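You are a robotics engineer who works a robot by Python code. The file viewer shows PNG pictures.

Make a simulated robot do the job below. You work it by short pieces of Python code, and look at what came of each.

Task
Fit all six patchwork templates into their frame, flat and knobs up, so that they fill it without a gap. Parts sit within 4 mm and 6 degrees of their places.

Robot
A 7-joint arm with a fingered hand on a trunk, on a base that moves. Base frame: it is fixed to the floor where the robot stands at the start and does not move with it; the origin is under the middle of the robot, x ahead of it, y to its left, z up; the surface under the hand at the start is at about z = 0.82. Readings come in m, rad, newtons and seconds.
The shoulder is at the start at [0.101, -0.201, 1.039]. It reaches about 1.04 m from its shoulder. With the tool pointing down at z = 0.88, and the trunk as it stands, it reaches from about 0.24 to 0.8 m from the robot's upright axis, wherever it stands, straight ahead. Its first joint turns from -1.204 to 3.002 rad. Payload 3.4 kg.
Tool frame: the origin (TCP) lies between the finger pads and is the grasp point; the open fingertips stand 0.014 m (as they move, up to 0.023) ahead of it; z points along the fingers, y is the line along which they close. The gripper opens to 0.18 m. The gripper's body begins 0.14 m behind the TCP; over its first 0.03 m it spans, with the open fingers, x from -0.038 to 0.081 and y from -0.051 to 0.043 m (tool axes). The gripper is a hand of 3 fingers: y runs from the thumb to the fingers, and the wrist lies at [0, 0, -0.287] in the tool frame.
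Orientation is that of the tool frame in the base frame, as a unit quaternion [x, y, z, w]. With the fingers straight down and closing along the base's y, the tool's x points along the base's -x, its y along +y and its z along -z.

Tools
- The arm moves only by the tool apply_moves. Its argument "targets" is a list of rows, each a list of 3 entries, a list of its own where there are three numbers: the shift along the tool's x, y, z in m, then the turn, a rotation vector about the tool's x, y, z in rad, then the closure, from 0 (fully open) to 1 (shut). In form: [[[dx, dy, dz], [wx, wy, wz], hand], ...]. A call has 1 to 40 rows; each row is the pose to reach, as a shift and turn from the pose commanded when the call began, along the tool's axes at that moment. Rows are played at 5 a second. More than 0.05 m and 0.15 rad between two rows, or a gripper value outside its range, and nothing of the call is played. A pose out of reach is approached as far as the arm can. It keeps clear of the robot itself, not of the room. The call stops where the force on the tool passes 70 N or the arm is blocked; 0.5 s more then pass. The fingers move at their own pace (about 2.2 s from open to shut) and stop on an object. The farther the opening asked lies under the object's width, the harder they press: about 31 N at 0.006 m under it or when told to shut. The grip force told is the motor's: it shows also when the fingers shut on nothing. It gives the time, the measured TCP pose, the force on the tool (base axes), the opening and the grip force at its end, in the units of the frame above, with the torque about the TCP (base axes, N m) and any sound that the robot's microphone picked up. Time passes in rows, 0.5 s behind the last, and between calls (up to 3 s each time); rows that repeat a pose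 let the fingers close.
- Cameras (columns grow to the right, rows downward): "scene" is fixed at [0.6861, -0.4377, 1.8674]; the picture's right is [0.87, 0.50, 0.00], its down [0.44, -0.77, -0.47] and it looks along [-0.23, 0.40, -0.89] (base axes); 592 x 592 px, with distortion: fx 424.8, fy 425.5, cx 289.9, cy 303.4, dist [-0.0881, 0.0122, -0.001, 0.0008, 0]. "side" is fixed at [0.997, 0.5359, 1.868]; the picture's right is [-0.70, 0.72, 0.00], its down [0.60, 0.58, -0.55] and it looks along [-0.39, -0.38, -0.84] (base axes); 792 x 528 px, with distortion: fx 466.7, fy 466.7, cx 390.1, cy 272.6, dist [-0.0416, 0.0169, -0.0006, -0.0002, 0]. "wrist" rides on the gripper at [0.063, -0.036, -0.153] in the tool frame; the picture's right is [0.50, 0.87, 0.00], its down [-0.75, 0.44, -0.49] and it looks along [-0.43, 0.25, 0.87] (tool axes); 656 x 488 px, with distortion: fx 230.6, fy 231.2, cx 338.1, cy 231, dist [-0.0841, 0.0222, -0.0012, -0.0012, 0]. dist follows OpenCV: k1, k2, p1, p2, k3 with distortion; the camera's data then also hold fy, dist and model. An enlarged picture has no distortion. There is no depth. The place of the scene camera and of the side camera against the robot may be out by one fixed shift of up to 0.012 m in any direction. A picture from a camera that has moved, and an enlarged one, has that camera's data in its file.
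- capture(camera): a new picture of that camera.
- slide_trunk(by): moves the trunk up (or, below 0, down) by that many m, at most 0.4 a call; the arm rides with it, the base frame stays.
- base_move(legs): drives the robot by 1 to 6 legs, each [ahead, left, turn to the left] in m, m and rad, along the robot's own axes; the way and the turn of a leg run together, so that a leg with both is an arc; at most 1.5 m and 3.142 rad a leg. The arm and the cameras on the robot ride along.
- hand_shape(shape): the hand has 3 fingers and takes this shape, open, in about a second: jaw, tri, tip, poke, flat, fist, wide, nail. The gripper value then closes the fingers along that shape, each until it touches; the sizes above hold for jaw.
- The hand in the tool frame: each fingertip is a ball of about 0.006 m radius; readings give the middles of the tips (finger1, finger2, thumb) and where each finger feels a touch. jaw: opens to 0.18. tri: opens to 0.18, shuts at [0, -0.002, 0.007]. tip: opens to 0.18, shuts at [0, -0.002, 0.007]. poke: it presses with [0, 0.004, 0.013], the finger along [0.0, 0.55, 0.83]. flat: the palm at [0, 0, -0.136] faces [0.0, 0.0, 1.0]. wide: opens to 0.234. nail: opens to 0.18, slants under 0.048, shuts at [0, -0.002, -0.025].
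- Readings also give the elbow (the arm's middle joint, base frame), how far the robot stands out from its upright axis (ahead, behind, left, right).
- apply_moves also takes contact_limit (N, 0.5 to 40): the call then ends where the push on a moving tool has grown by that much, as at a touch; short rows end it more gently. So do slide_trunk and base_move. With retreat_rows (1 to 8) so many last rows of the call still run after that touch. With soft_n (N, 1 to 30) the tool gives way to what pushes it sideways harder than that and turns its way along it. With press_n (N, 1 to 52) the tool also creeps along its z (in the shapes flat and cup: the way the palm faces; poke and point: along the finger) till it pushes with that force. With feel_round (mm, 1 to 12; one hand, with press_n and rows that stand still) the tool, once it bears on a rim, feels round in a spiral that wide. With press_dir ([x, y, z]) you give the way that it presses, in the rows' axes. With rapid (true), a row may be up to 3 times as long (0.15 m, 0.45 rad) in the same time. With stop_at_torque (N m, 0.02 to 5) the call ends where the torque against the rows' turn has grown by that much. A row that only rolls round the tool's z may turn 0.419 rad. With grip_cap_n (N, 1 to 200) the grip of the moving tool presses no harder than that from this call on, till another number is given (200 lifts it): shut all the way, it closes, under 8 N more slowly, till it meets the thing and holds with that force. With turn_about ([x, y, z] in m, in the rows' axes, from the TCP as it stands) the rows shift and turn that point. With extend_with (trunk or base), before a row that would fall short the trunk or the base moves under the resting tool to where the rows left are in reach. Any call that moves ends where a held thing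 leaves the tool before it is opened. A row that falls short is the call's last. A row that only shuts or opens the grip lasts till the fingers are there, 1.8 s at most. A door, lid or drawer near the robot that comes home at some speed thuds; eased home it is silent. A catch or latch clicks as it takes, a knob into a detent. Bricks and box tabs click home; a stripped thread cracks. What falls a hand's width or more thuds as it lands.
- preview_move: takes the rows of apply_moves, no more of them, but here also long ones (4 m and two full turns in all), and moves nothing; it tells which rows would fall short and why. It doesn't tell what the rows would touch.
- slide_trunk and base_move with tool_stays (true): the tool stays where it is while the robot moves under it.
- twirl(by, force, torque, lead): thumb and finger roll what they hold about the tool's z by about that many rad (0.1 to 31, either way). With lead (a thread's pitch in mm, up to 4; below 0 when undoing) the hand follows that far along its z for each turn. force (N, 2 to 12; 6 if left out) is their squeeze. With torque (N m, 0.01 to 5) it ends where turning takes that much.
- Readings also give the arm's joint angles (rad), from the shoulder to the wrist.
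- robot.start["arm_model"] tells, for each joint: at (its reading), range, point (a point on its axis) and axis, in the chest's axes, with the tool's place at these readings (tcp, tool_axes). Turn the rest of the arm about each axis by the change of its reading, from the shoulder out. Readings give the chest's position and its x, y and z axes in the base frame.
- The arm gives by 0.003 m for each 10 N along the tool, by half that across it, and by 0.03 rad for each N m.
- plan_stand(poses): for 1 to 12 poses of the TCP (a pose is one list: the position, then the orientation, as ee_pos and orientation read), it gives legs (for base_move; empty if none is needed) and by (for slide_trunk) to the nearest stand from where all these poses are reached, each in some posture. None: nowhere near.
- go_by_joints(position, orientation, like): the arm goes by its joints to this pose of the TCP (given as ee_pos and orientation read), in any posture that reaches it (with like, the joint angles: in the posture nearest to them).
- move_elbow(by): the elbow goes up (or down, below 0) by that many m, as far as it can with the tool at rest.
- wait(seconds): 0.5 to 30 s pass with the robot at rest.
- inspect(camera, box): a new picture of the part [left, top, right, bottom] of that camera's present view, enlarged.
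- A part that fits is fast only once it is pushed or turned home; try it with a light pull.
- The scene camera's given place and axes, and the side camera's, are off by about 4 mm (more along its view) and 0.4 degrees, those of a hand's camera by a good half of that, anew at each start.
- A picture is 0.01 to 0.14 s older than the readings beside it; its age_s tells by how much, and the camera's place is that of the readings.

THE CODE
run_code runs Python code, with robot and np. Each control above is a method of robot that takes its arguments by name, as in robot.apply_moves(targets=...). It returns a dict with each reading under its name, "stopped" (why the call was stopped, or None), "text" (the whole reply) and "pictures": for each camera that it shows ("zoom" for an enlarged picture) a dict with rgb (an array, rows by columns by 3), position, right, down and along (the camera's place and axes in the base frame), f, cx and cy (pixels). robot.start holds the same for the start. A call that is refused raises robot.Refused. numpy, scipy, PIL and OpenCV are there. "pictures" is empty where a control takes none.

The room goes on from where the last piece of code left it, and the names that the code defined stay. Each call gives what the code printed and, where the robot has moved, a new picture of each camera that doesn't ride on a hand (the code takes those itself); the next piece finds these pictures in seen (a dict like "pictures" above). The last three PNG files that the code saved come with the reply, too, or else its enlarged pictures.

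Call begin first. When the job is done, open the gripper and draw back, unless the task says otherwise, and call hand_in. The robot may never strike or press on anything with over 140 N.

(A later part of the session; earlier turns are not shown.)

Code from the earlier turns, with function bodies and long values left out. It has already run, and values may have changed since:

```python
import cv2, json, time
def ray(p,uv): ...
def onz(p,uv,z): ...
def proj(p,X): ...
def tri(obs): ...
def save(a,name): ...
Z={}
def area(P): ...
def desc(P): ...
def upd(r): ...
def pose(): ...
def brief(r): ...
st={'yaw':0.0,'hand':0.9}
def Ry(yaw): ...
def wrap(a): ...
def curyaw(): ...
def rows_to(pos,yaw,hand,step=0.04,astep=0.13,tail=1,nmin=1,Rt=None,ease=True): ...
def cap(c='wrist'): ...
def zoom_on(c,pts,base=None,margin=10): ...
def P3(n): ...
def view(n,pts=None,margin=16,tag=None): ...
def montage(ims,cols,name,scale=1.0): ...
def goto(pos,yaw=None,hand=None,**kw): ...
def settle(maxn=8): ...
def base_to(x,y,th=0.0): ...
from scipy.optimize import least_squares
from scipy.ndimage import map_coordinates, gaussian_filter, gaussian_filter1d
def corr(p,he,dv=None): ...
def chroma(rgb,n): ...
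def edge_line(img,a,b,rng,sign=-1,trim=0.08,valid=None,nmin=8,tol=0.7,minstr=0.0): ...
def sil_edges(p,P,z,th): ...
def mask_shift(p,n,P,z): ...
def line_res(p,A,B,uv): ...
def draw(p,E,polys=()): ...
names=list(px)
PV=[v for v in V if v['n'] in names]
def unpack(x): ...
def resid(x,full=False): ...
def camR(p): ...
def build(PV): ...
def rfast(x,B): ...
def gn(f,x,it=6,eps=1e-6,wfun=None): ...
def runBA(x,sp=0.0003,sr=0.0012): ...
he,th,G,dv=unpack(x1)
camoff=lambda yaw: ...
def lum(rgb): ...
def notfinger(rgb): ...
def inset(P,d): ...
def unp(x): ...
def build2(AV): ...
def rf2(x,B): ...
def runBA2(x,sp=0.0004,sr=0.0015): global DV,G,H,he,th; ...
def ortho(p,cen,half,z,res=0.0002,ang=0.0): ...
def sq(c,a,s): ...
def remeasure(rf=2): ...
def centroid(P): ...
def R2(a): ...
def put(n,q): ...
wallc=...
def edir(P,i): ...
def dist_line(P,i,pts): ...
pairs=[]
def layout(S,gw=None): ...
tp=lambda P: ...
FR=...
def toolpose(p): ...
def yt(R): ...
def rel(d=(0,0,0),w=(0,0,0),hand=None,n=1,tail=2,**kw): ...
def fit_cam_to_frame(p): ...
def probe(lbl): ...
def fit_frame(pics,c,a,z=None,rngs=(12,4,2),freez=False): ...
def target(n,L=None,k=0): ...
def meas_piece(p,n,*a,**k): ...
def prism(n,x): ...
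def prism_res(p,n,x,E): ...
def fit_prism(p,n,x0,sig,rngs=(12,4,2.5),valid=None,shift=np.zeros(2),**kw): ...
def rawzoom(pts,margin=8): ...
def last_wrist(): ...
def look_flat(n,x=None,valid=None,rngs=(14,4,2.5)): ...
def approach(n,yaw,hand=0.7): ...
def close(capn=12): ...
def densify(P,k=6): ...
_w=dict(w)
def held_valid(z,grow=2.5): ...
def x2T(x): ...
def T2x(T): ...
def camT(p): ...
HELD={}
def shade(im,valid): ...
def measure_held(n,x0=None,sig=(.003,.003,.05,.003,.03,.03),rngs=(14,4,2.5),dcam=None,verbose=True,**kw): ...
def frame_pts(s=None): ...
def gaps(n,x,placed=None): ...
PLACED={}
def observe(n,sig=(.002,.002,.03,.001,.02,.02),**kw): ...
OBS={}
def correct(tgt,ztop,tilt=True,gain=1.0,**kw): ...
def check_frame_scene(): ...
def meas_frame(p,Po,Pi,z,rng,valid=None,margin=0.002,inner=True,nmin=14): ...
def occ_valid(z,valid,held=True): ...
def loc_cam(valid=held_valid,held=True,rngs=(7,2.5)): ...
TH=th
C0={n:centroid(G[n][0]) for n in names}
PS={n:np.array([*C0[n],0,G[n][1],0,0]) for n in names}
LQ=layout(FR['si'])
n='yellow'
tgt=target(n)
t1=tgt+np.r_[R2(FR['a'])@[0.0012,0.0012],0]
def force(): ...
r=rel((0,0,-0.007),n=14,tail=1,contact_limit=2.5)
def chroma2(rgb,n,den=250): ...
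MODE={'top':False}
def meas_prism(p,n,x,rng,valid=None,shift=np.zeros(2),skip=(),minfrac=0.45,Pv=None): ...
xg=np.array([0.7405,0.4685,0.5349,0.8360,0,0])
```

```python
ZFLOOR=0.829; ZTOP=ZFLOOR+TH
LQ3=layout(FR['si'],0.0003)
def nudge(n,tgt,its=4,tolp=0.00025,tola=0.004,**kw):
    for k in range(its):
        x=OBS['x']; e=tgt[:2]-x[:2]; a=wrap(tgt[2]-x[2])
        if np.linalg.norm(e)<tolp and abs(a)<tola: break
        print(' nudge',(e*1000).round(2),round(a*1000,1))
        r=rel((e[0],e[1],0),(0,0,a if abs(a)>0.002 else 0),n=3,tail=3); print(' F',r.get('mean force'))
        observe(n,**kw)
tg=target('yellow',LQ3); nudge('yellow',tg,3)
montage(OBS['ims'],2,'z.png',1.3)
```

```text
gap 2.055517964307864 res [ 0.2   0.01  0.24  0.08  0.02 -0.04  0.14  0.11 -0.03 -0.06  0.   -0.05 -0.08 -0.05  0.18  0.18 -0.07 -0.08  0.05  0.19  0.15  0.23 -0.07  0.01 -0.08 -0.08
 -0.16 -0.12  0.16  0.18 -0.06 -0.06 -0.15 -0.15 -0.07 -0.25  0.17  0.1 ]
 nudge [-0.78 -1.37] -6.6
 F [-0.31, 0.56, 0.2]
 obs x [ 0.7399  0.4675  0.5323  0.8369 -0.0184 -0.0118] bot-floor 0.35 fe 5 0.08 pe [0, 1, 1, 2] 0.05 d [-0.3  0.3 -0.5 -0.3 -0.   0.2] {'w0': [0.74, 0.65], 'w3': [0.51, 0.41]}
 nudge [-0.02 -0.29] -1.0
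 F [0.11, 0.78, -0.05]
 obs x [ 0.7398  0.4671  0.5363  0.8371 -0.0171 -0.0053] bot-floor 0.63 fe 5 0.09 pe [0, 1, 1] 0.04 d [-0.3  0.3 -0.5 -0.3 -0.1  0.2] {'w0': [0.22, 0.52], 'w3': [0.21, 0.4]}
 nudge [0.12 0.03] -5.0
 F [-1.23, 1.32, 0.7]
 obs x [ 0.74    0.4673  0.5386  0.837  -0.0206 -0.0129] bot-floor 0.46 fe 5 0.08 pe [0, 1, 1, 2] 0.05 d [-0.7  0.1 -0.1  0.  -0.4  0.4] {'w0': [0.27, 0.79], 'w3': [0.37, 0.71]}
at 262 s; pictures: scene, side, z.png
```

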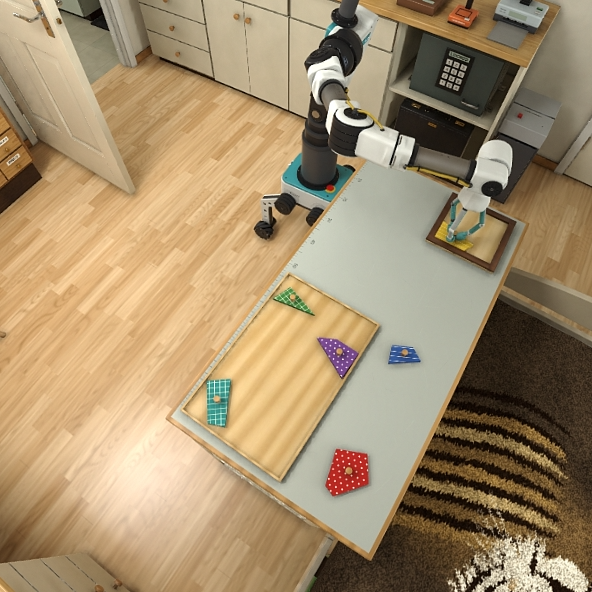

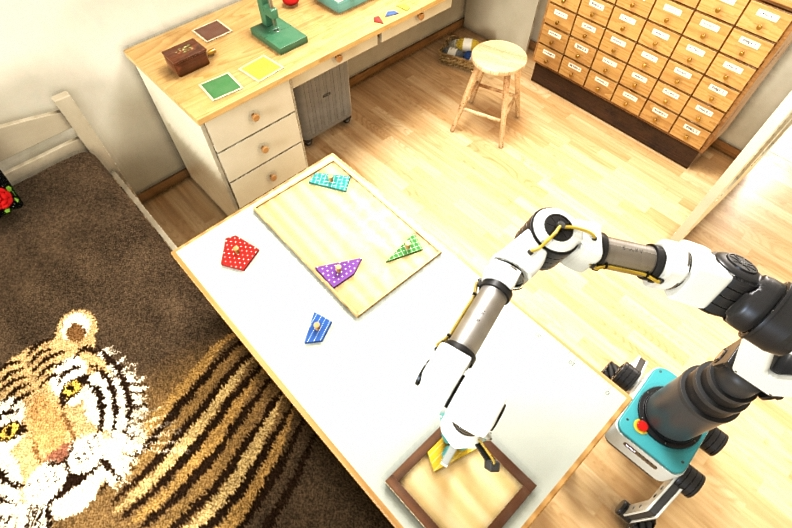

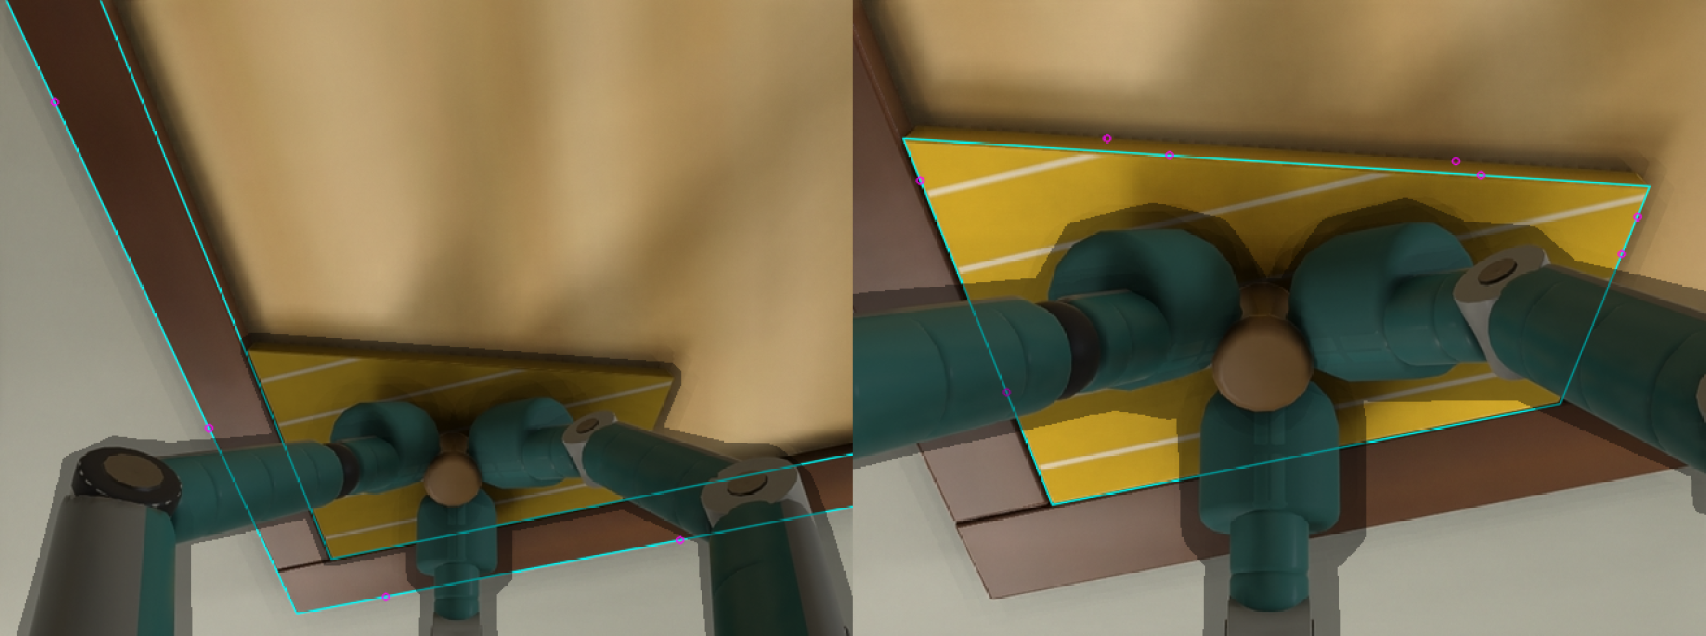

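```python
def release(to=0.76):
    rows=[[[0,0,0],[0,0,0],float(h)] for h in [0.96,0.93,0.91,0.89,0.87,0.85,0.82,0.79,to,to,to]]
    r=upd(robot.apply_moves(targets=rows)); st['hand']=to; n_=HELD.pop('n',None)
    print({k:r.get(k) for k in ('stopped','mean force','gripper_width','touch')})
    r=rel((0,0,0.03),n=6,tail=0); r=rel((0,0,0.04),n=2,tail=0)
def open_valid(z):
    m=np.zeros(z['rgb'].shape[:2],np.uint8)
    for q in FNO: cv2.fillPoly(m,[np.round(q*z['f']+[z['cx'],z['cy']]).astype(np.int32)],1)
    k=int(2*round(3*z['f']/230.6)+1); return cv2.dilate(m,cv2.getStructuringElement(cv2.MORPH_ELLIPSE,(k,k)))==0
FPO=[[(180,140),(190,129),(212,128),(226,142),(225,160),(205,190),(186,218),(210,320),(234,415),(236,487),(130,487),(133,300),(133,205),(150,190),(178,162)],
[(449,145),(460,130),(485,130),(498,145),(500,160),(520,193),(536,205),(535,320),(530,487),(436,487),(448,400),(487,215),(470,175),(452,160)],
[(324,305),(336,295),(350,305),(350,360),(354,487),(320,487),(324,360)]]
FNO=[(lambda d:d[:,:2]/d[:,2:])(ray(_w,densify(P))) for P in FPO]
def survey(ns,pos,yaw,free=False,show='z.png'):
    goto(pos,yaw,0,tail=9 if st['hand']>0 else 3)
    d,E,rr,im,z=loc_cam(valid=open_valid,held=False); print('frame edges',[e['i'] for e in E],np.abs(rr).max().round(2),'d',(d*1000).round(1))
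    w=cap(); ims=[]; MODE['top']=True; out={}
    try:
        for n in ns:
            x0=np.array(PLACED[n]); x0[3:]=[ZTOP,0,0]
            z=zoom_on('wrist',prism(n,x0)[0],corr(w,he,d),10); p=corr(z,he,d); val=open_valid(z)
            x,E,rr,sd_=fit_prism(p,n,x0,[.002,.002,.03]+([.003,.03,.03] if free else [.0001,.0005,.0005]),rngs=(7,3),valid=val)
            out[n]=x; print(n,x.round(4),[e['i'] for e in E],'res',np.abs(rr).max().round(2) if len(rr) else None,'moved',((x-PLACED[n])[:3]*1000).round(2))
            ims.append(shade(draw(p,E,[prism(n,x)[0]]),val))
    finally: MODE['top']=False
    montage(ims,min(3,len(ims)),show,1.0 if len(ims)<3 else 0.85); return out
PLACED['yellow']=OBS['x'].copy()
release()
o=survey(['yellow'],[0.75,0.48,0.91],3.9); PLACED.update(o); print(gaps('yellow',PLACED['yellow']))
o=survey(['yellow'],[0.75,0.49,0.91],1.0,show='z2.png'); print(gaps('yellow',o['yellow']))
```

```text
{'stopped': None, 'mean force': [-0.15, 0.46, 0.24], 'gripper_width': 0.0421, 'touch': None}
frame edges [0, 1, 2, 3, 0, 3] 0.14 d [-0.9  0.   0.3  0.5 -1.4  2.8]
yellow [ 0.7401  0.4666  0.5335  0.8366 -0.      0.    ] [0, 1, 2] res 0.03 moved [ 0.09 -0.7  -5.17]
{'w0': [-0.18, -0.16], 'w3': [0.69, 0.68]}
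frame edges [1, 2, 3, 3] 0.07 d [ 1.   0.2 -0.8  0.5 -0.2 -0. ]
yellow [0.7401 0.4669 0.534  0.8367 0.0001 0.    ] [0, 1, 2, 3] res 0.13 moved [-0.01  0.31  0.59]
{'w0': [0.1, 0.17], 'w3': [0.64, 0.67]}
at 276 s; pictures: scene, side, z.png, z2.png
```

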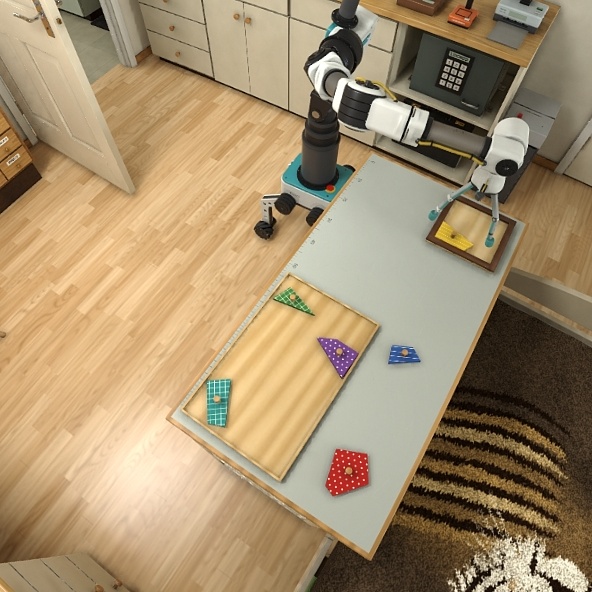

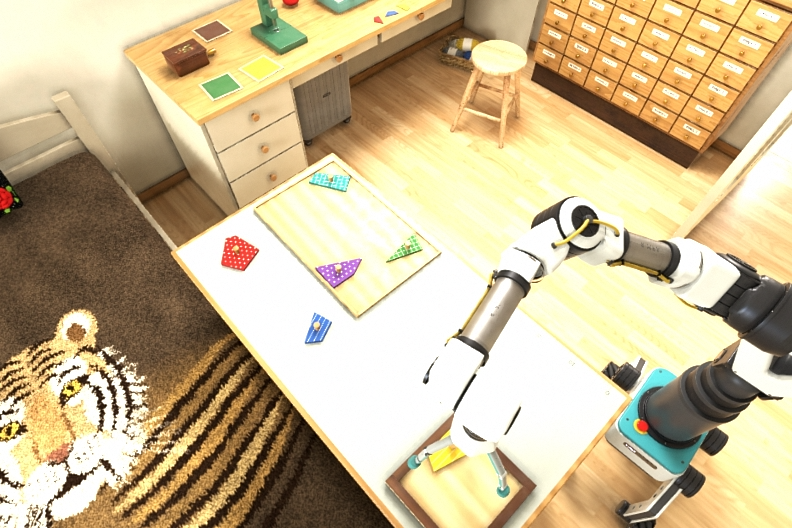

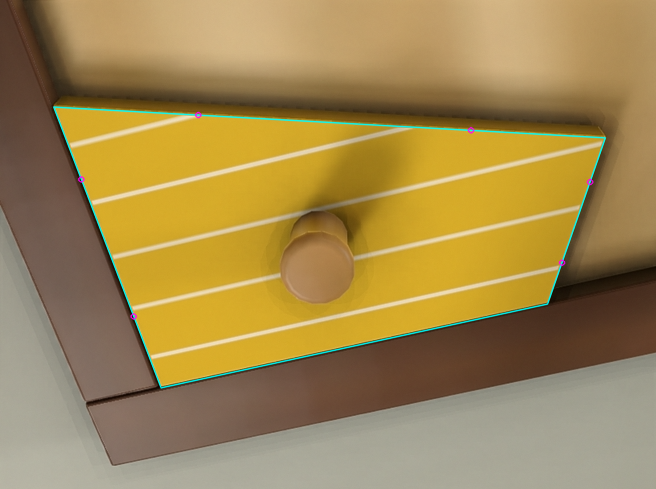

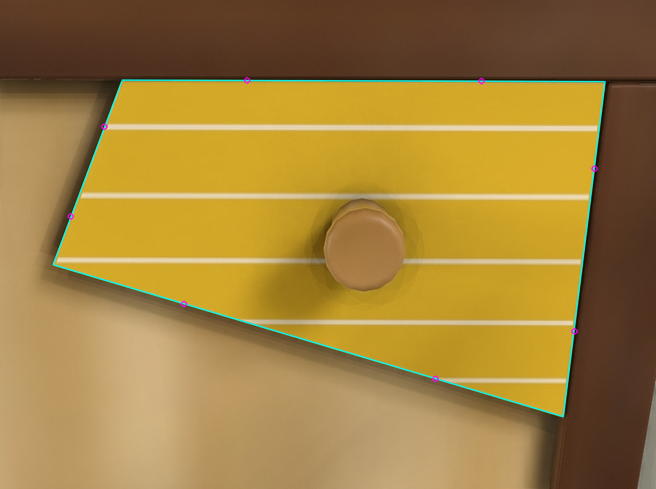

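```python
PLACED['yellow']=(PLACED['yellow']+o['yellow'])/2
print('rim',tri([(corr(Z['green','scene'],H[1]),(272,124)),(corr(Z['green','side'],H[2]),(629,306))]))
def approach(n,yaw,hand=0.79):
    x=PS[n]
    goto(np.r_[x[:2],x[3]+0.09],yaw,0.0,tail=2); goto(np.r_[x[:2],x[3]+0.055],yaw,0.0,tail=3)
    xx,tp,TR,im=look_flat(n,valid=open_valid); save(im,'a.png')
    assert np.linalg.norm(xx[:2]-x[:2])<0.004
    d=np.r_[xx[:2],xx[3]+0.0182]-TR.apply([0.0004,-0.0018,0])-tp; y,t=yt(TR)
    rel((d[0],d[1],0),(-t[0],-t[1],0),hand=hand,tail=10)
    r=rel((0,0,d[2]+0.012),n=4,tail=0); r=rel((0,0,-0.012),n=6,tail=1,contact_limit=3); brief(r)
    if r['stopped']: raise RuntimeError('touch on approach')
    return xx
def grab(n,xx):
    r=close(12)
    assert 0.008<r['gripper_width']<0.024 and r['finger_force']>6
    x,im=measure_held(n,x0=xx); HELD['T']=HELD['Tnew']
    r=rel((0,0,0.012),n=6,tail=0,contact_limit=5); assert not r['stopped'],r['text']
    r=rel((0,0,0.06),n=4,tail=3)
    x,im2=measure_held(n); HELD['T']=HELD['Tnew']; montage([im,im2],2,'z.png',1.1)
goto([0.70,0.52,0.93],0.74,0)
base_to(0.06,0.30)
xx=approach('purple',0.74)
w=cap(); save(zoom_on('wrist',prism('purple',xx)[0],w,20)['rgb'],'z.png')
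```

```text
rim (array([0.3686947 , 0.11426766, 0.82922983]), [3.842650735154875e-05, 3.8426507351549195e-05])
base None [0.066, 0.3067, -0.002] [0.6798, -0.0523, 0.9317] 0.1794
settled 2 [0.066, 0.3069, -0.002] [0.6818, -0.0549, 0.9312]
purple pose [ 0.6071 -0.0381 -0.0014  0.8338  0.      0.0001] edges [0, 1, 2, 3, 3] res 0.03 rel tool [ -1.07   0.6  -55.19]
{'stopped': None, 'time': 292.7, 'ee_pos': [0.605, -0.0347, 0.8517], 'orientation': [-0.36, 0.933, 0.004, 0.0], 'contact_force': [-0.4, -1.7, 0.8], 'gripper_width': 0.0369, 'finger_force': 0.0, 'fingertips': [[0.0219, 0.0134, 0.0073], [-0.0218, 0.012, 0.0076], [-0.0003, -0.0247, 0.0084]]}
at 293 s; pictures: scene, side, a.png, z.png
```

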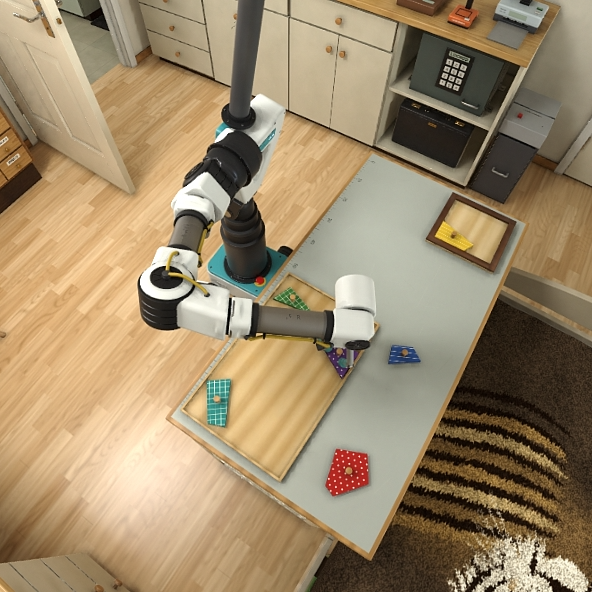

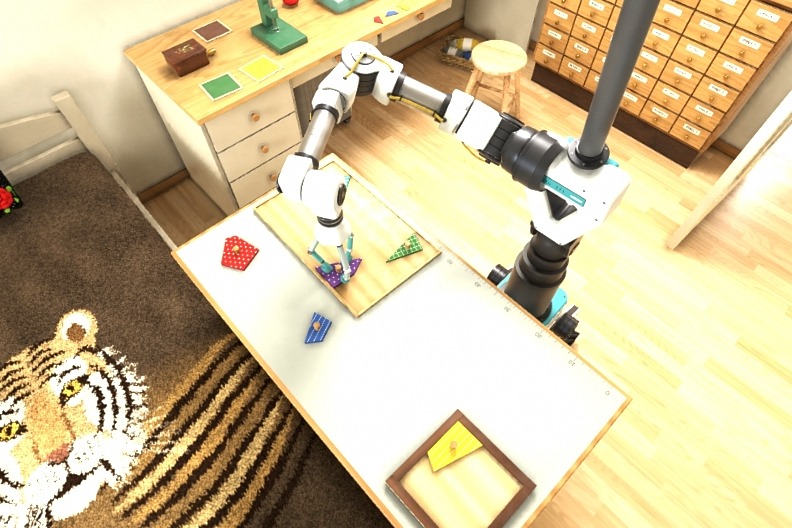

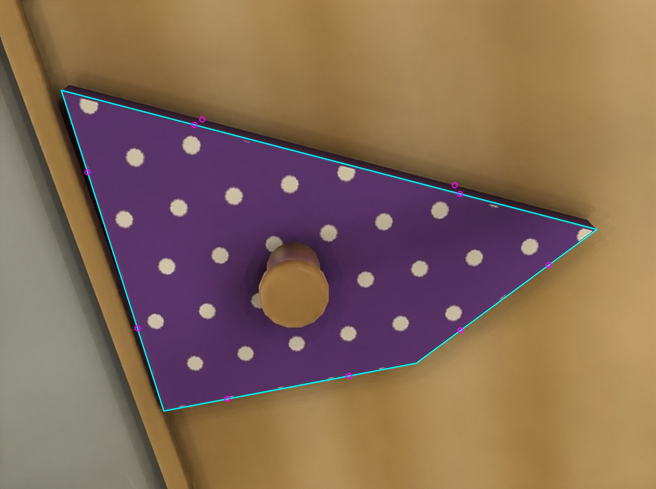

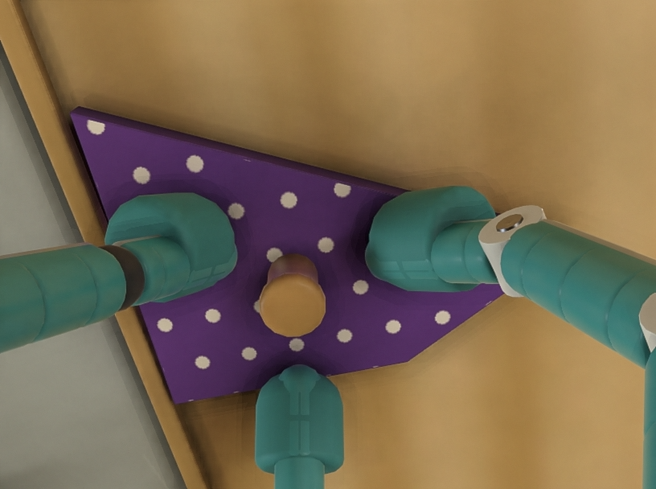

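```python
n='purple'
grab(n,xx)
goto([0.63,-0.08,0.93],-0.3,1.0,step=0.02,astep=0.08)
base_to(0.085,0.88)
x,im=measure_held(n); HELD['T']=HELD['Tnew']; save(im,'a.png')
check_frame_scene()
```

```text
{'stopped': None, 'contact_force': [-1.1, -0.7, 1.3], 'mean force': [0.17, -0.1, 0.02], 'gripper_width': 0.0158, 'finger_force': 11.7, 'fingertips': [[0.0082, 0.0051, 0.005], [-0.0082, 0.0051, 0.006], [0.0004, -0.0123, 0.0061]], 'touch': [[0.0053, 0.002, 0.0059], [-0.0057, 0.0033, 0.0058], [0.0002, -0.0083, 0.0059]]}
held purple [ 0.6078 -0.0356  0.0229  0.8345  0.0044 -0.0052] edges [(0, 0, 88), (1, 0, 35), (2, 0, 23), (3, 1, 240), (3, 0, 212)] res 0.04 sd [0.17 0.06 2.87 0.21 8.1  6.56]
held purple [ 0.6091 -0.0372  0.0145  0.9052 -0.0079 -0.0105] edges [(0, 0, 88), (1, 0, 37), (2, 0, 22), (3, 1, 237), (3, 0, 113)] res 0.06 sd [0.18 0.06 2.98 0.25 8.82 6.42]
base None [0.0878, 0.8762, 0.001] [0.6488, 0.4936, 0.9311] 0.0159
settled 1 [0.0863, 0.8772, -0.0] [0.6491, 0.4937, 0.9317]
held purple [ 0.6503  0.4911 -1.0119  0.9144 -0.0419  0.0181] edges [(0, 0, 85), (1, 0, 37), (2, 0, 20), (3, 1, 241), (3, 0, 147)] res 0.13 sd [0.11 0.17 3.14 0.28 9.78 5.01]
frame by scene: shift mm [ 0.19 -0.03] mrad -0.0 3
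at 309 s; pictures: scene, side, z.png, a.png
```

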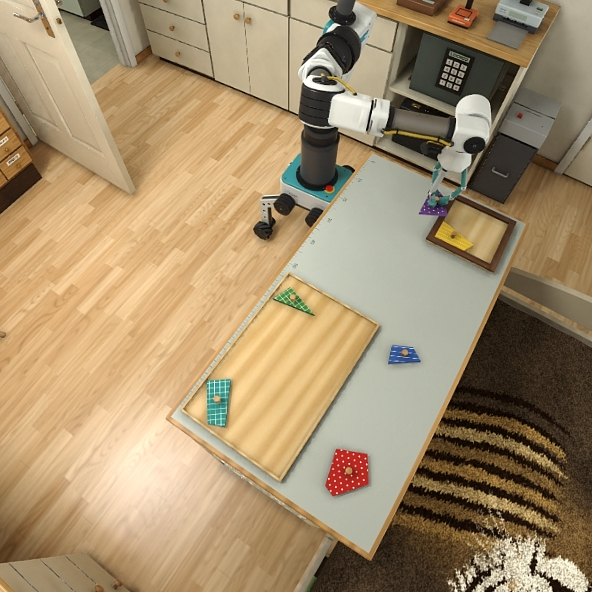

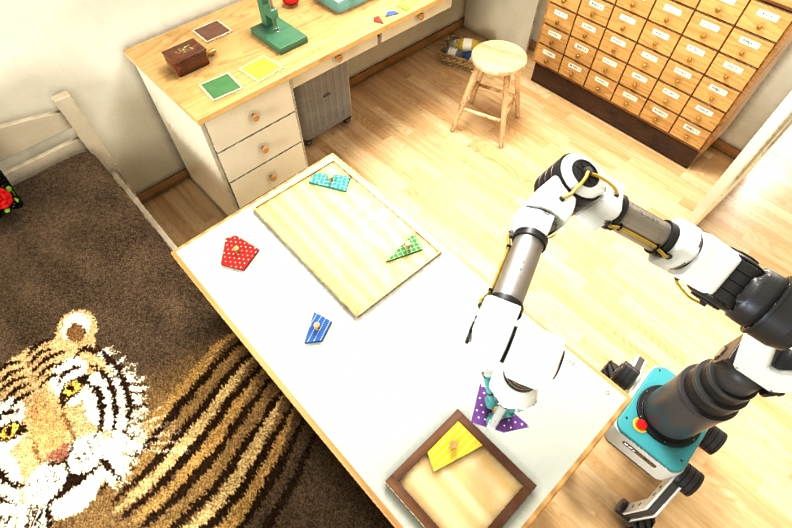

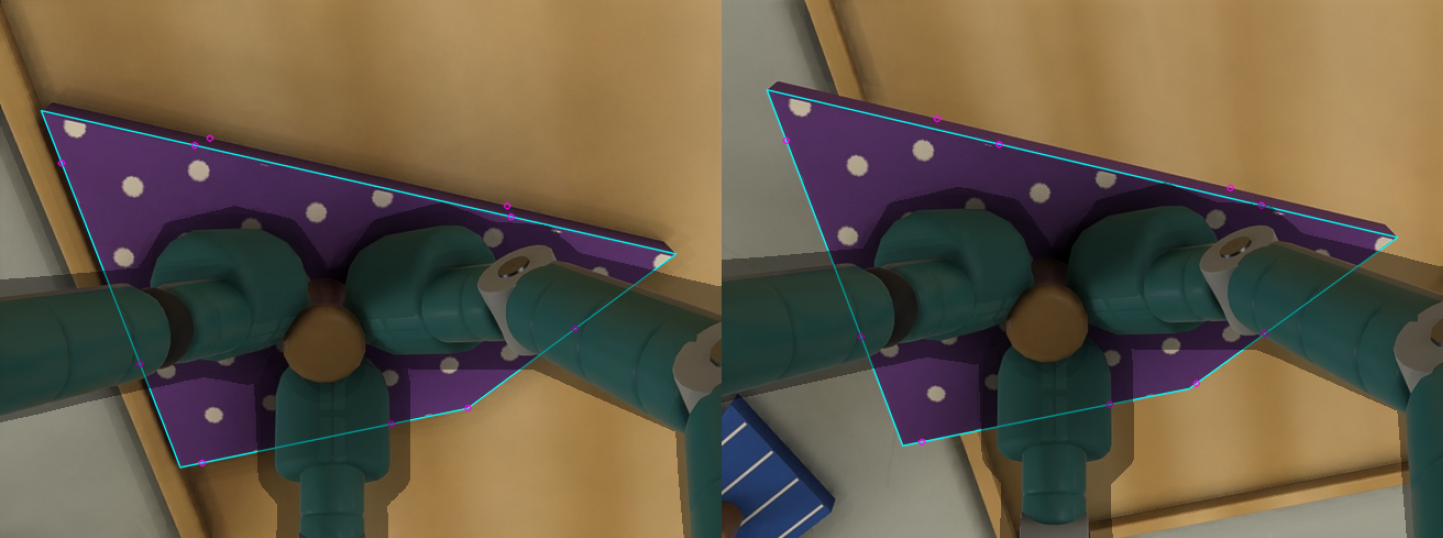

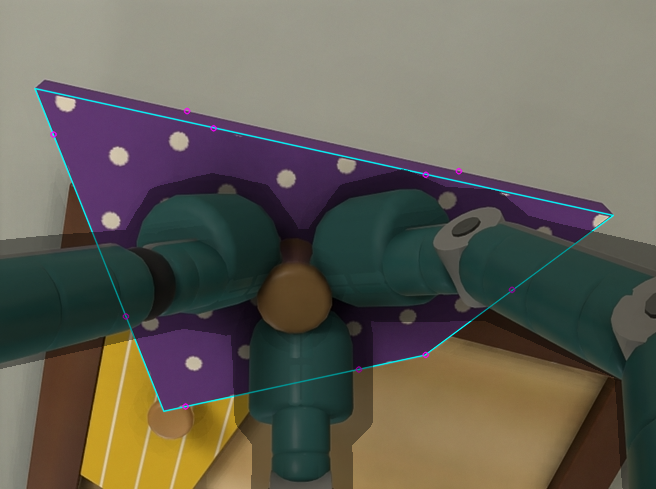

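```python
def gapvec(n,q):
    Q=put(n,q); W=sq(FR['c'],FR['a'],FR['si']); out=[];isw=[]
    for a,i,w_ in wallc:
        if a==n: out+=list(-dist_line(W,w_,Q[[i,(i+1)%len(Q)]])); isw+=[1,1]
    for a,i,b,j in pairs:
        if b==n: a,i,b,j=b,j,a,i
        if a==n and b in PLACED:
            B=put(b,PLACED[b][:3]); e=B[(j+1)%len(B)]-B[j]; L=np.linalg.norm(e); e/=L
            A2=Q[[i,(i+1)%len(Q)]]; s=(A2-B[j])@e; dd=dist_line(B,j,A2); sc_=np.clip(s,0,L)
            out+=list(dd[0]+(dd[1]-dd[0])*(sc_-s[0])/(s[1]-s[0])); isw+=[0,0]
    return np.array(out)*1000,np.array(isw)
def best_entry(n,want=1.5):
    t=target(n,LQ)
    s=least_squares(lambda d: np.r_[np.exp(np.clip(-(gapvec(n,t+d/1000)[0]-want)*1.5,-20,20)),d*[0.15,0.15,0.03]],np.zeros(3))
    q=t+s.x/1000; print('entry',q.round(4),gapvec(n,q)[0].round(2)); return q
def hover(n,t1):
    x=HELD['x']
    goto(np.r_[t1[:2],0.915],curyaw()+wrap(t1[2]-x[2]),1.0,step=0.02,astep=0.08,tail=2)
    goto(np.r_[t1[:2],0.895],None,1.0,step=0.01,tail=3)
    x,_=measure_held(n,rngs=(7,3),sig=(.002,.002,.03,.001,.02,.02)); HELD['T']=HELD['Tnew']
    OBS.update(x=x,tp=toolpose(cap())[0]); correct(t1,0.8505); observe(n)
def fine(n,t1,z=0.8462,its=5):
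    for k in range(its):
        correct(t1,z,tilt=np.abs(OBS['x'][4:]).max()>0.008); x=observe(n)
        e=np.abs(put(n,x[:3])-put(n,t1)).max()
        if e<0.00045 and abs(x[3]-z)<0.001 and np.abs(x[4:]).max()<0.015: break
    montage(OBS['ims'],2,'z.png',1.3); print('corner err mm',round(e*1000,2))
t1=best_entry(n); hover(n,t1); fine(n,t1)
```

```text
entry [ 0.8409  0.4767 -1.511 ] [1.12 1.53 0.89 1.24 0.92 1.08]
held purple [ 0.8415  0.4767 -1.4993  0.877  -0.0067  0.0215] edges [(0, 0, 83), (1, 0, 35), (2, 0, 21), (3, 1, 240), (3, 0, 169)] res 0.04 sd [0.06 0.16 2.66 0.21 6.3  7.04]
 move [ -0.93  -0.13 -26.43] [  6.7 -21.5 -11.8]
 obs x [ 0.8393  0.4755 -1.5222  0.8494 -0.0025 -0.0009] bot-floor 12.90 fe 5 0.08 pe [0, 1, 2, 3, 3] 0.05 d [-0.5  0.  -0.8 -1.  -0.8  2.1] {'w0': [0.43, -0.09], 'w1': [2.85, 2.45], 'yellow': [-0.09, -0.37]}
 move [ 1.53  1.2  -3.2 ] [ 0.   0.  11.2]
 obs x [ 0.8409  0.4767 -1.514   0.8469 -0.001  -0.0002] bot-floor 10.43 fe 5 0.08 pe [0, 1, 2, 3, 3] 0.04 d [-1.1 -0.3 -0.7 -0.6  0.  -1.3] {'w0': [1.23, 1.4], 'w1': [1.0, 1.15], 'yellow': [0.88, 0.93]}
corner err mm 0.23
at 317 s; pictures: scene, side, z.png
```

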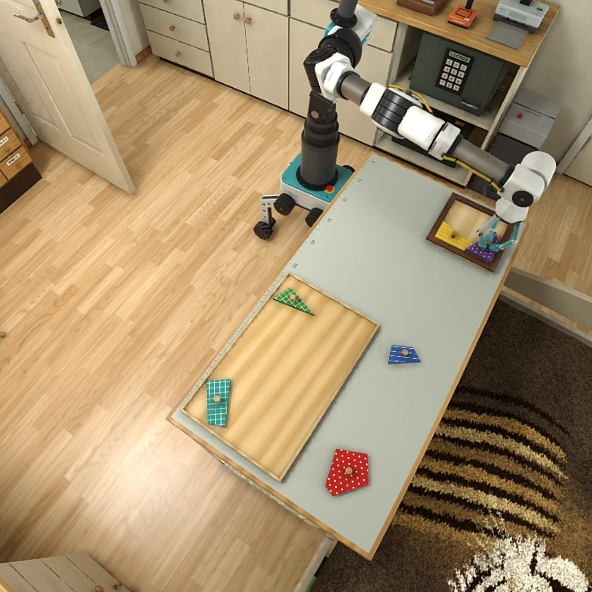

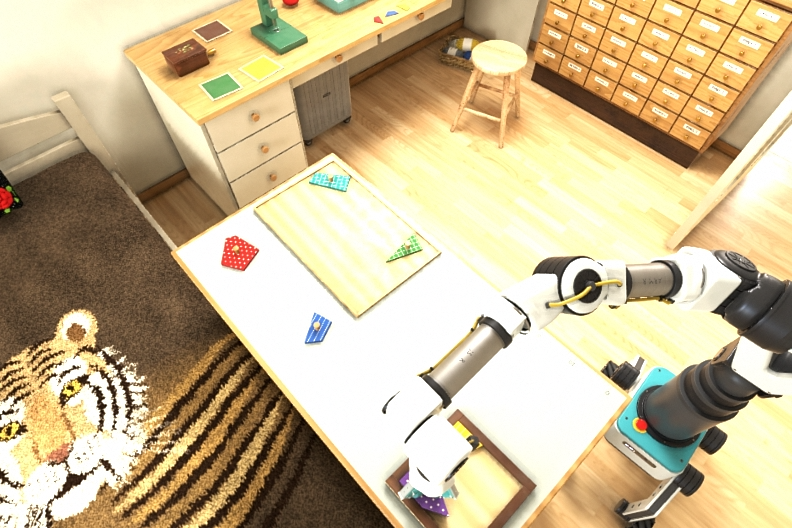

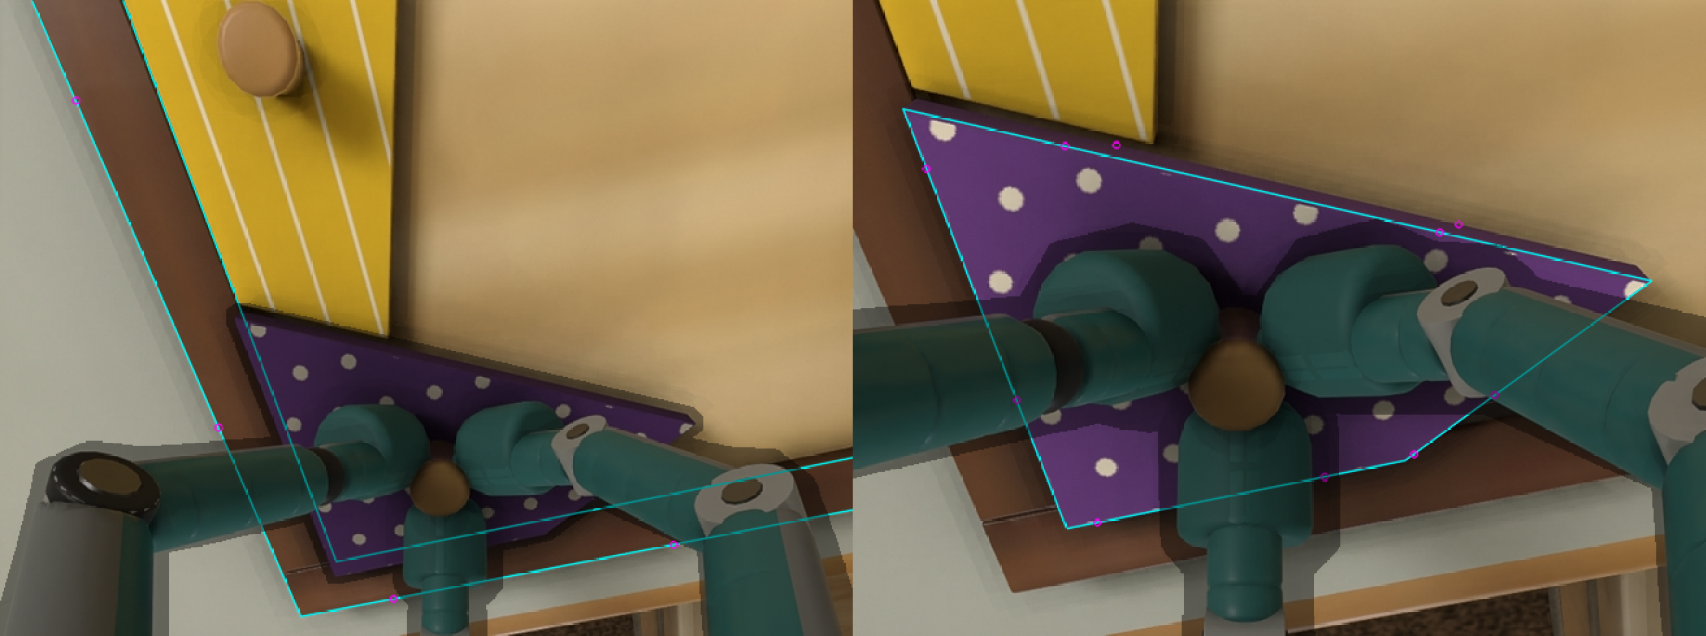

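```python
def lower(n):
    dz=OBS['x'][3]-(ZTOP+0.0045)
    r=rel((0,0,-dz),n=6,tail=1,contact_limit=2.5); print(r['stopped'],r['contact_force']); x=observe(n)
    if r['stopped'] or np.abs(x[4:]).max()>0.035: montage(OBS['ims'],2,'z.png',1.3); return False
    dz=x[3]-ZTOP+0.0015
    r=rel((0,0,-dz),n=12,tail=1,contact_limit=2.5); print(r['stopped'],r['contact_force']); x=observe(n)
    montage(OBS['ims'],2,'z.png',1.3); print('F',force()); return True
lower(n)
```

```text
None [1.0, -0.1, 0.8]
 obs x [ 0.8408  0.4765 -1.5119  0.8403  0.0015 -0.0023] bot-floor 3.83 fe 5 0.10 pe [0, 1, 2, 3, 3] 0.05 d [-0.2 -0.2 -0.6 -0.9 -0.8  0.1] {'w0': [0.91, 1.25], 'w1': [1.05, 1.33], 'yellow': [0.9, 1.03]}
None [0.5, -0.4, 1.9]
 obs x [ 0.8402  0.4764 -1.5     0.8366  0.0021 -0.0086] bot-floor 0.09 fe 5 0.07 pe [0, 1, 2, 3, 3] 0.05 d [-0.3  0.4 -0.8  0.2 -0.6 -1.1] {'w0': [0.23, 1.55], 'w1': [1.1, 2.2], 'yellow': [0.69, 1.29]}
F [0.27 0.14 2.27]
at 322 s; pictures: scene, side, z.png
```

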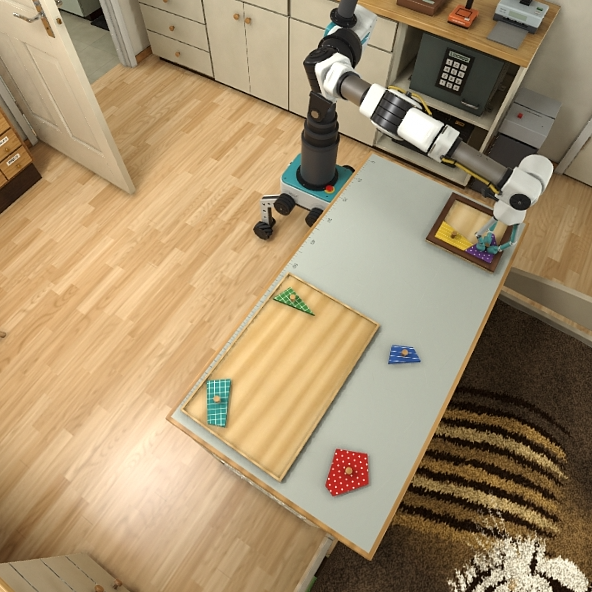

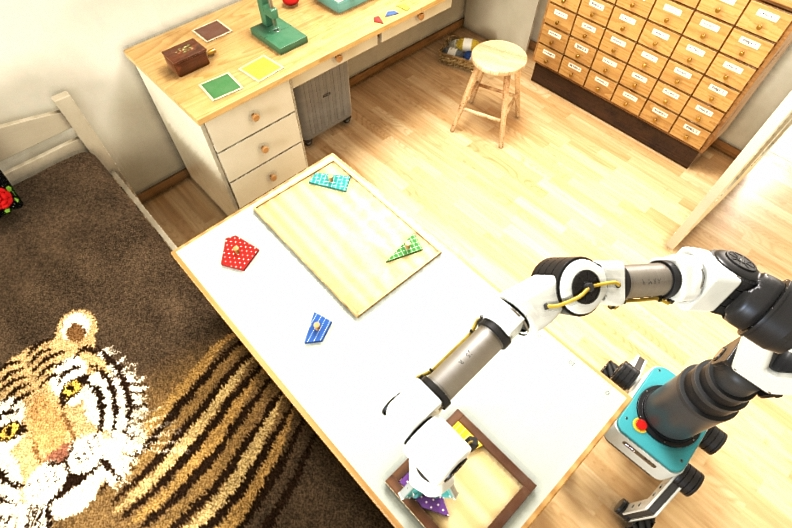

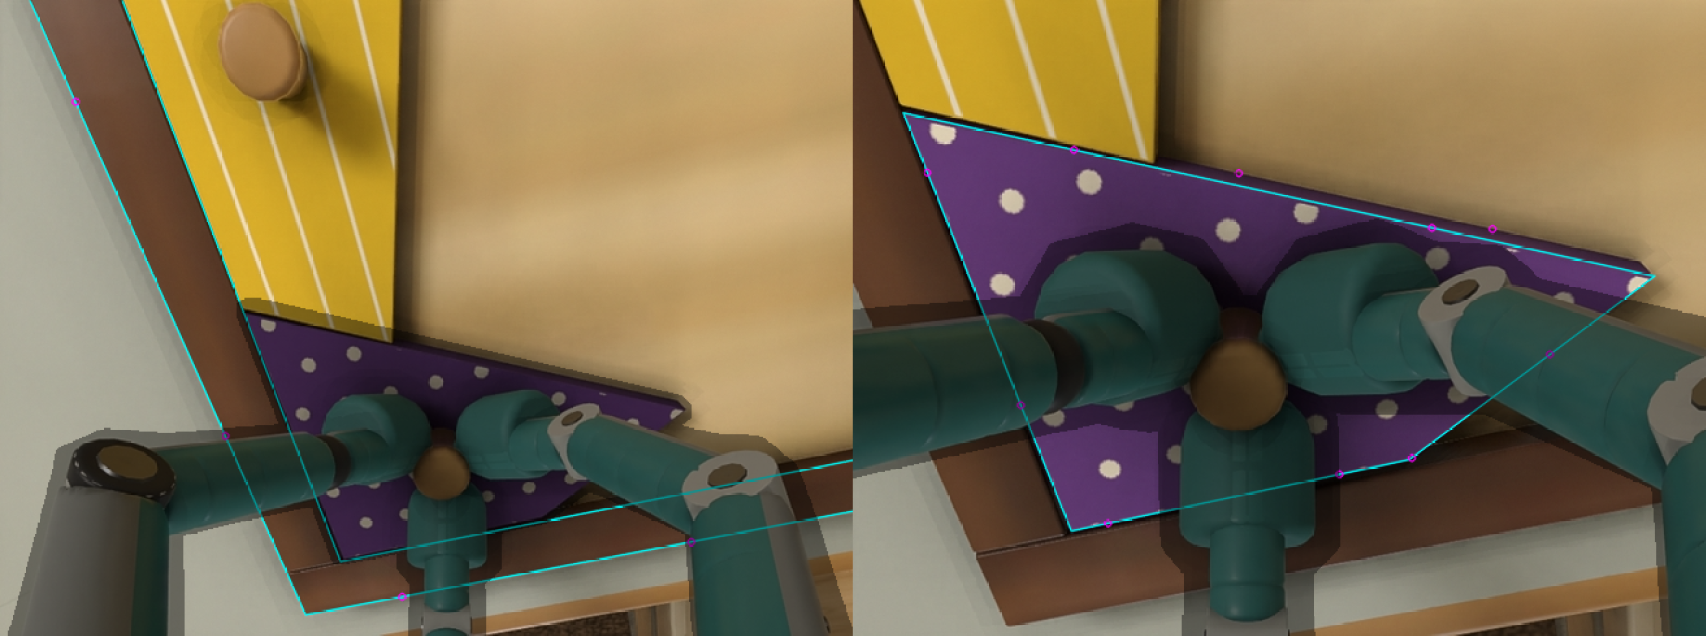

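```python
rel((0,0,0.0006)); observe(n)
tg=target(n,LQ3); nudge(n,tg,4)
montage(OBS['ims'],2,'z.png',1.3)
```

```text
obs x [ 0.8402  0.4764 -1.4995  0.8365  0.003  -0.0097] bot-floor 0.03 fe 5 0.07 pe [0, 1, 2, 3, 3] 0.05 d [-0.3  0.5 -0.8  0.2 -0.6 -1.1] {'w0': [0.18, 1.55], 'w1': [1.11, 2.23], 'yellow': [0.68, 1.31]}
 nudge [ 1.35 -0.79] -17.2
 F [-1.13, 0.89, 1.73]
 obs x [ 0.8415  0.476  -1.5039  0.8363  0.0078 -0.0114] bot-floor -0.17 fe 5 0.09 pe [0, 1, 2, 3, 3] 0.04 d [-1.2  0.5 -1.4 -0.6 -0.2 -0.4] {'w0': [0.04, 1.04], 'w1': [-0.05, 0.78], 'yellow': [1.96, 2.41]}
 nudge [ 0.02 -0.37] -12.8
 F [-0.6, 1.16, 1.42]
 obs x [ 0.8419  0.4755 -1.5129  0.8364  0.0059 -0.0094] bot-floor -0.12 fe 5 0.12 pe [0, 1, 2, 3, 3] 0.04 d [-0.8  0.8 -0.2  0.2 -0.8 -0.3] {'w0': [0.06, 0.32], 'w1': [-0.07, 0.15], 'yellow': [2.32, 2.41]}
 nudge [-0.35  0.08] -3.8
 F [-0.72, 1.45, 1.5]
 obs x [ 0.8419  0.4755 -1.5131  0.8364  0.0058 -0.0088] bot-floor -0.10 fe 5 0.12 pe [0, 1, 2, 3, 3] 0.05 d [-0.9  0.8 -0.2  0.2 -0.8 -0.3] {'w0': [0.08, 0.32], 'w1': [-0.06, 0.15], 'yellow': [2.31, 2.4]}
 nudge [-0.35  0.07] -3.6
 F [0.65, 0.12, 1.64]
 obs x [ 0.8416  0.4755 -1.5122  0.8363  0.0088 -0.0135] bot-floor -0.20 fe 5 0.08 pe [0, 1, 2, 3, 3] 0.08 d [-0.3  0.6 -1.4 -0.1 -0.5  0.4] {'w0': [0.01, 0.33], 'w1': [0.12, 0.4], 'yellow': [2.14, 2.26]}
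at 328 s; pictures: scene, side, z.png
```

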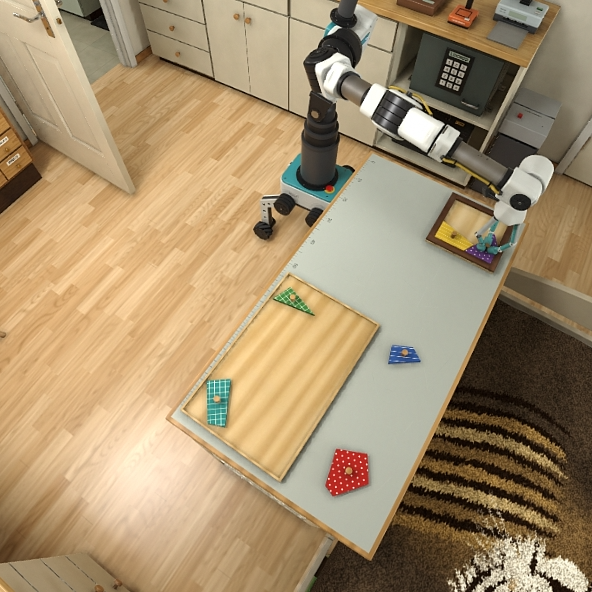

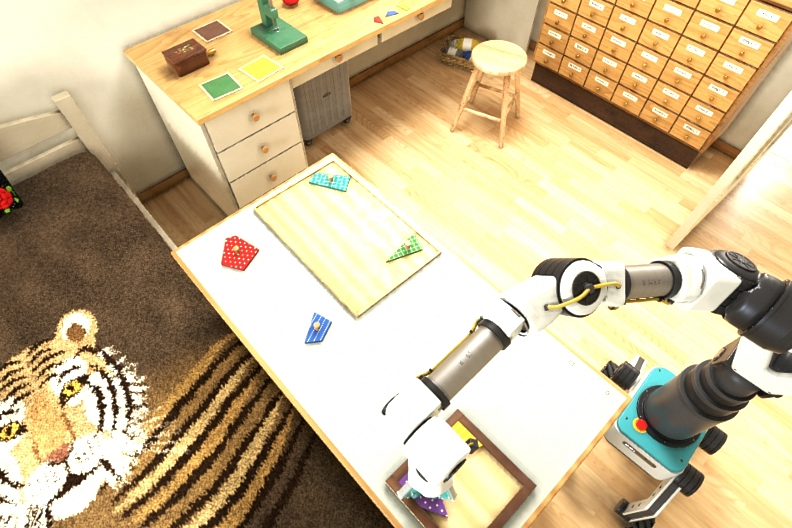

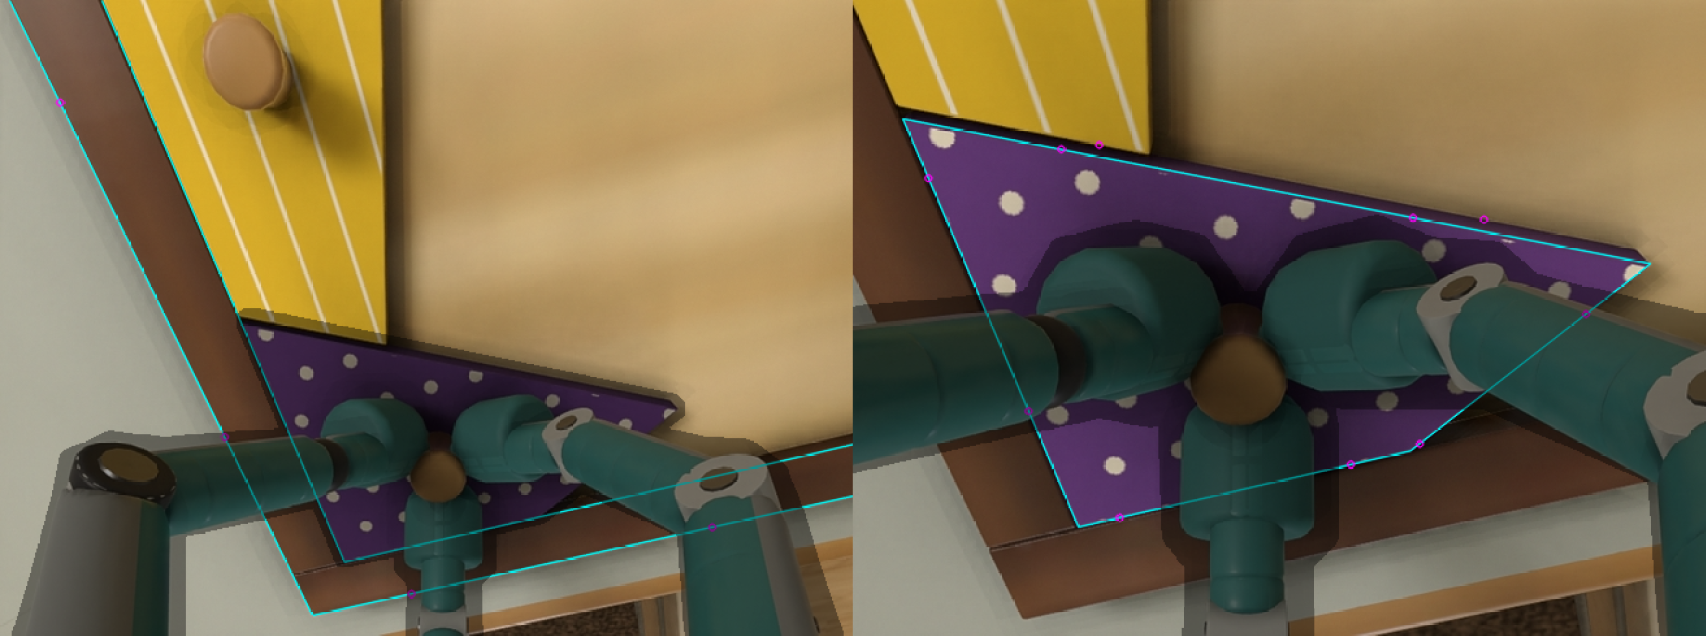

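```python
PLACED[n]=OBS['x'].copy(); release()
o=survey(['yellow','purple'],[0.79,0.50,0.92],1.05)
PLACED.update(o); print({k:gaps(k,PLACED[k]) for k in PLACED})
def ridge(p,a,b,rng,valid=None):
    img=gaussian_filter(p['rgb'][...,2].astype(float)/255,0.6)
    t=(b-a)/np.linalg.norm(b-a); nrm=np.array([-t[1],t[0]])
    gy,gx=np.gradient(gaussian_filter(img,0.6)); dn=gx*nrm[0]+gy*nrm[1]
    return edge_line(dn*3,a,b,rng,-1,valid=valid,minstr=0.02,tol=0.4)
for v,d in zip(PV,DV):
    if v['n']=='green':
        p=corr(v['pic'],he,d); P=inset(G['green'][0],0.001); T=np.c_[P,np.full(3,G['green'][1])]
        e=ridge(p,*proj(p,T[:2]),5); X=onz(p,e['uv'],G['green'][1]); print(round(e['frac'],2),round(e['g'],3),(-dist_line(G['green'][0],0,X[:,:2])*1000).round(2))
```

```text
{'stopped': None, 'mean force': [0.21, -0.07, 0.48], 'gripper_width': 0.0444, 'touch': None}
frame edges [0, 1, 2, 3, 0, 1, 3] 0.11 d [ 0.2  0.5 -0.1 -0.5  0.2  2. ]
yellow [0.7401 0.4671 0.5337 0.8367 0.0001 0.0002] [0, 1, 2, 3] res 0.1 moved [ 0.02  0.38 -0.04]
purple [ 0.8415  0.4759 -1.5163  0.8367  0.     -0.0001] [0, 1, 2, 3] res 0.12 moved [-0.18  0.41 -4.15]
{'yellow': {'w0': [0.34, 0.38], 'w3': [0.67, 0.68], 'purple': [1.83, 1.87]}, 'purple': {'w0': [0.62, 0.59], 'w1': [0.49, 0.48], 'yellow': [1.87, 1.83]}}
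1.0 0.589 [0.85 0.83]
1.0 0.548 [0.82 0.81]
1.0 0.519 [0.19 0.17]
0.99 0.441 [1.52 1.48]
at 339 s; pictures: scene, side, z.png
```

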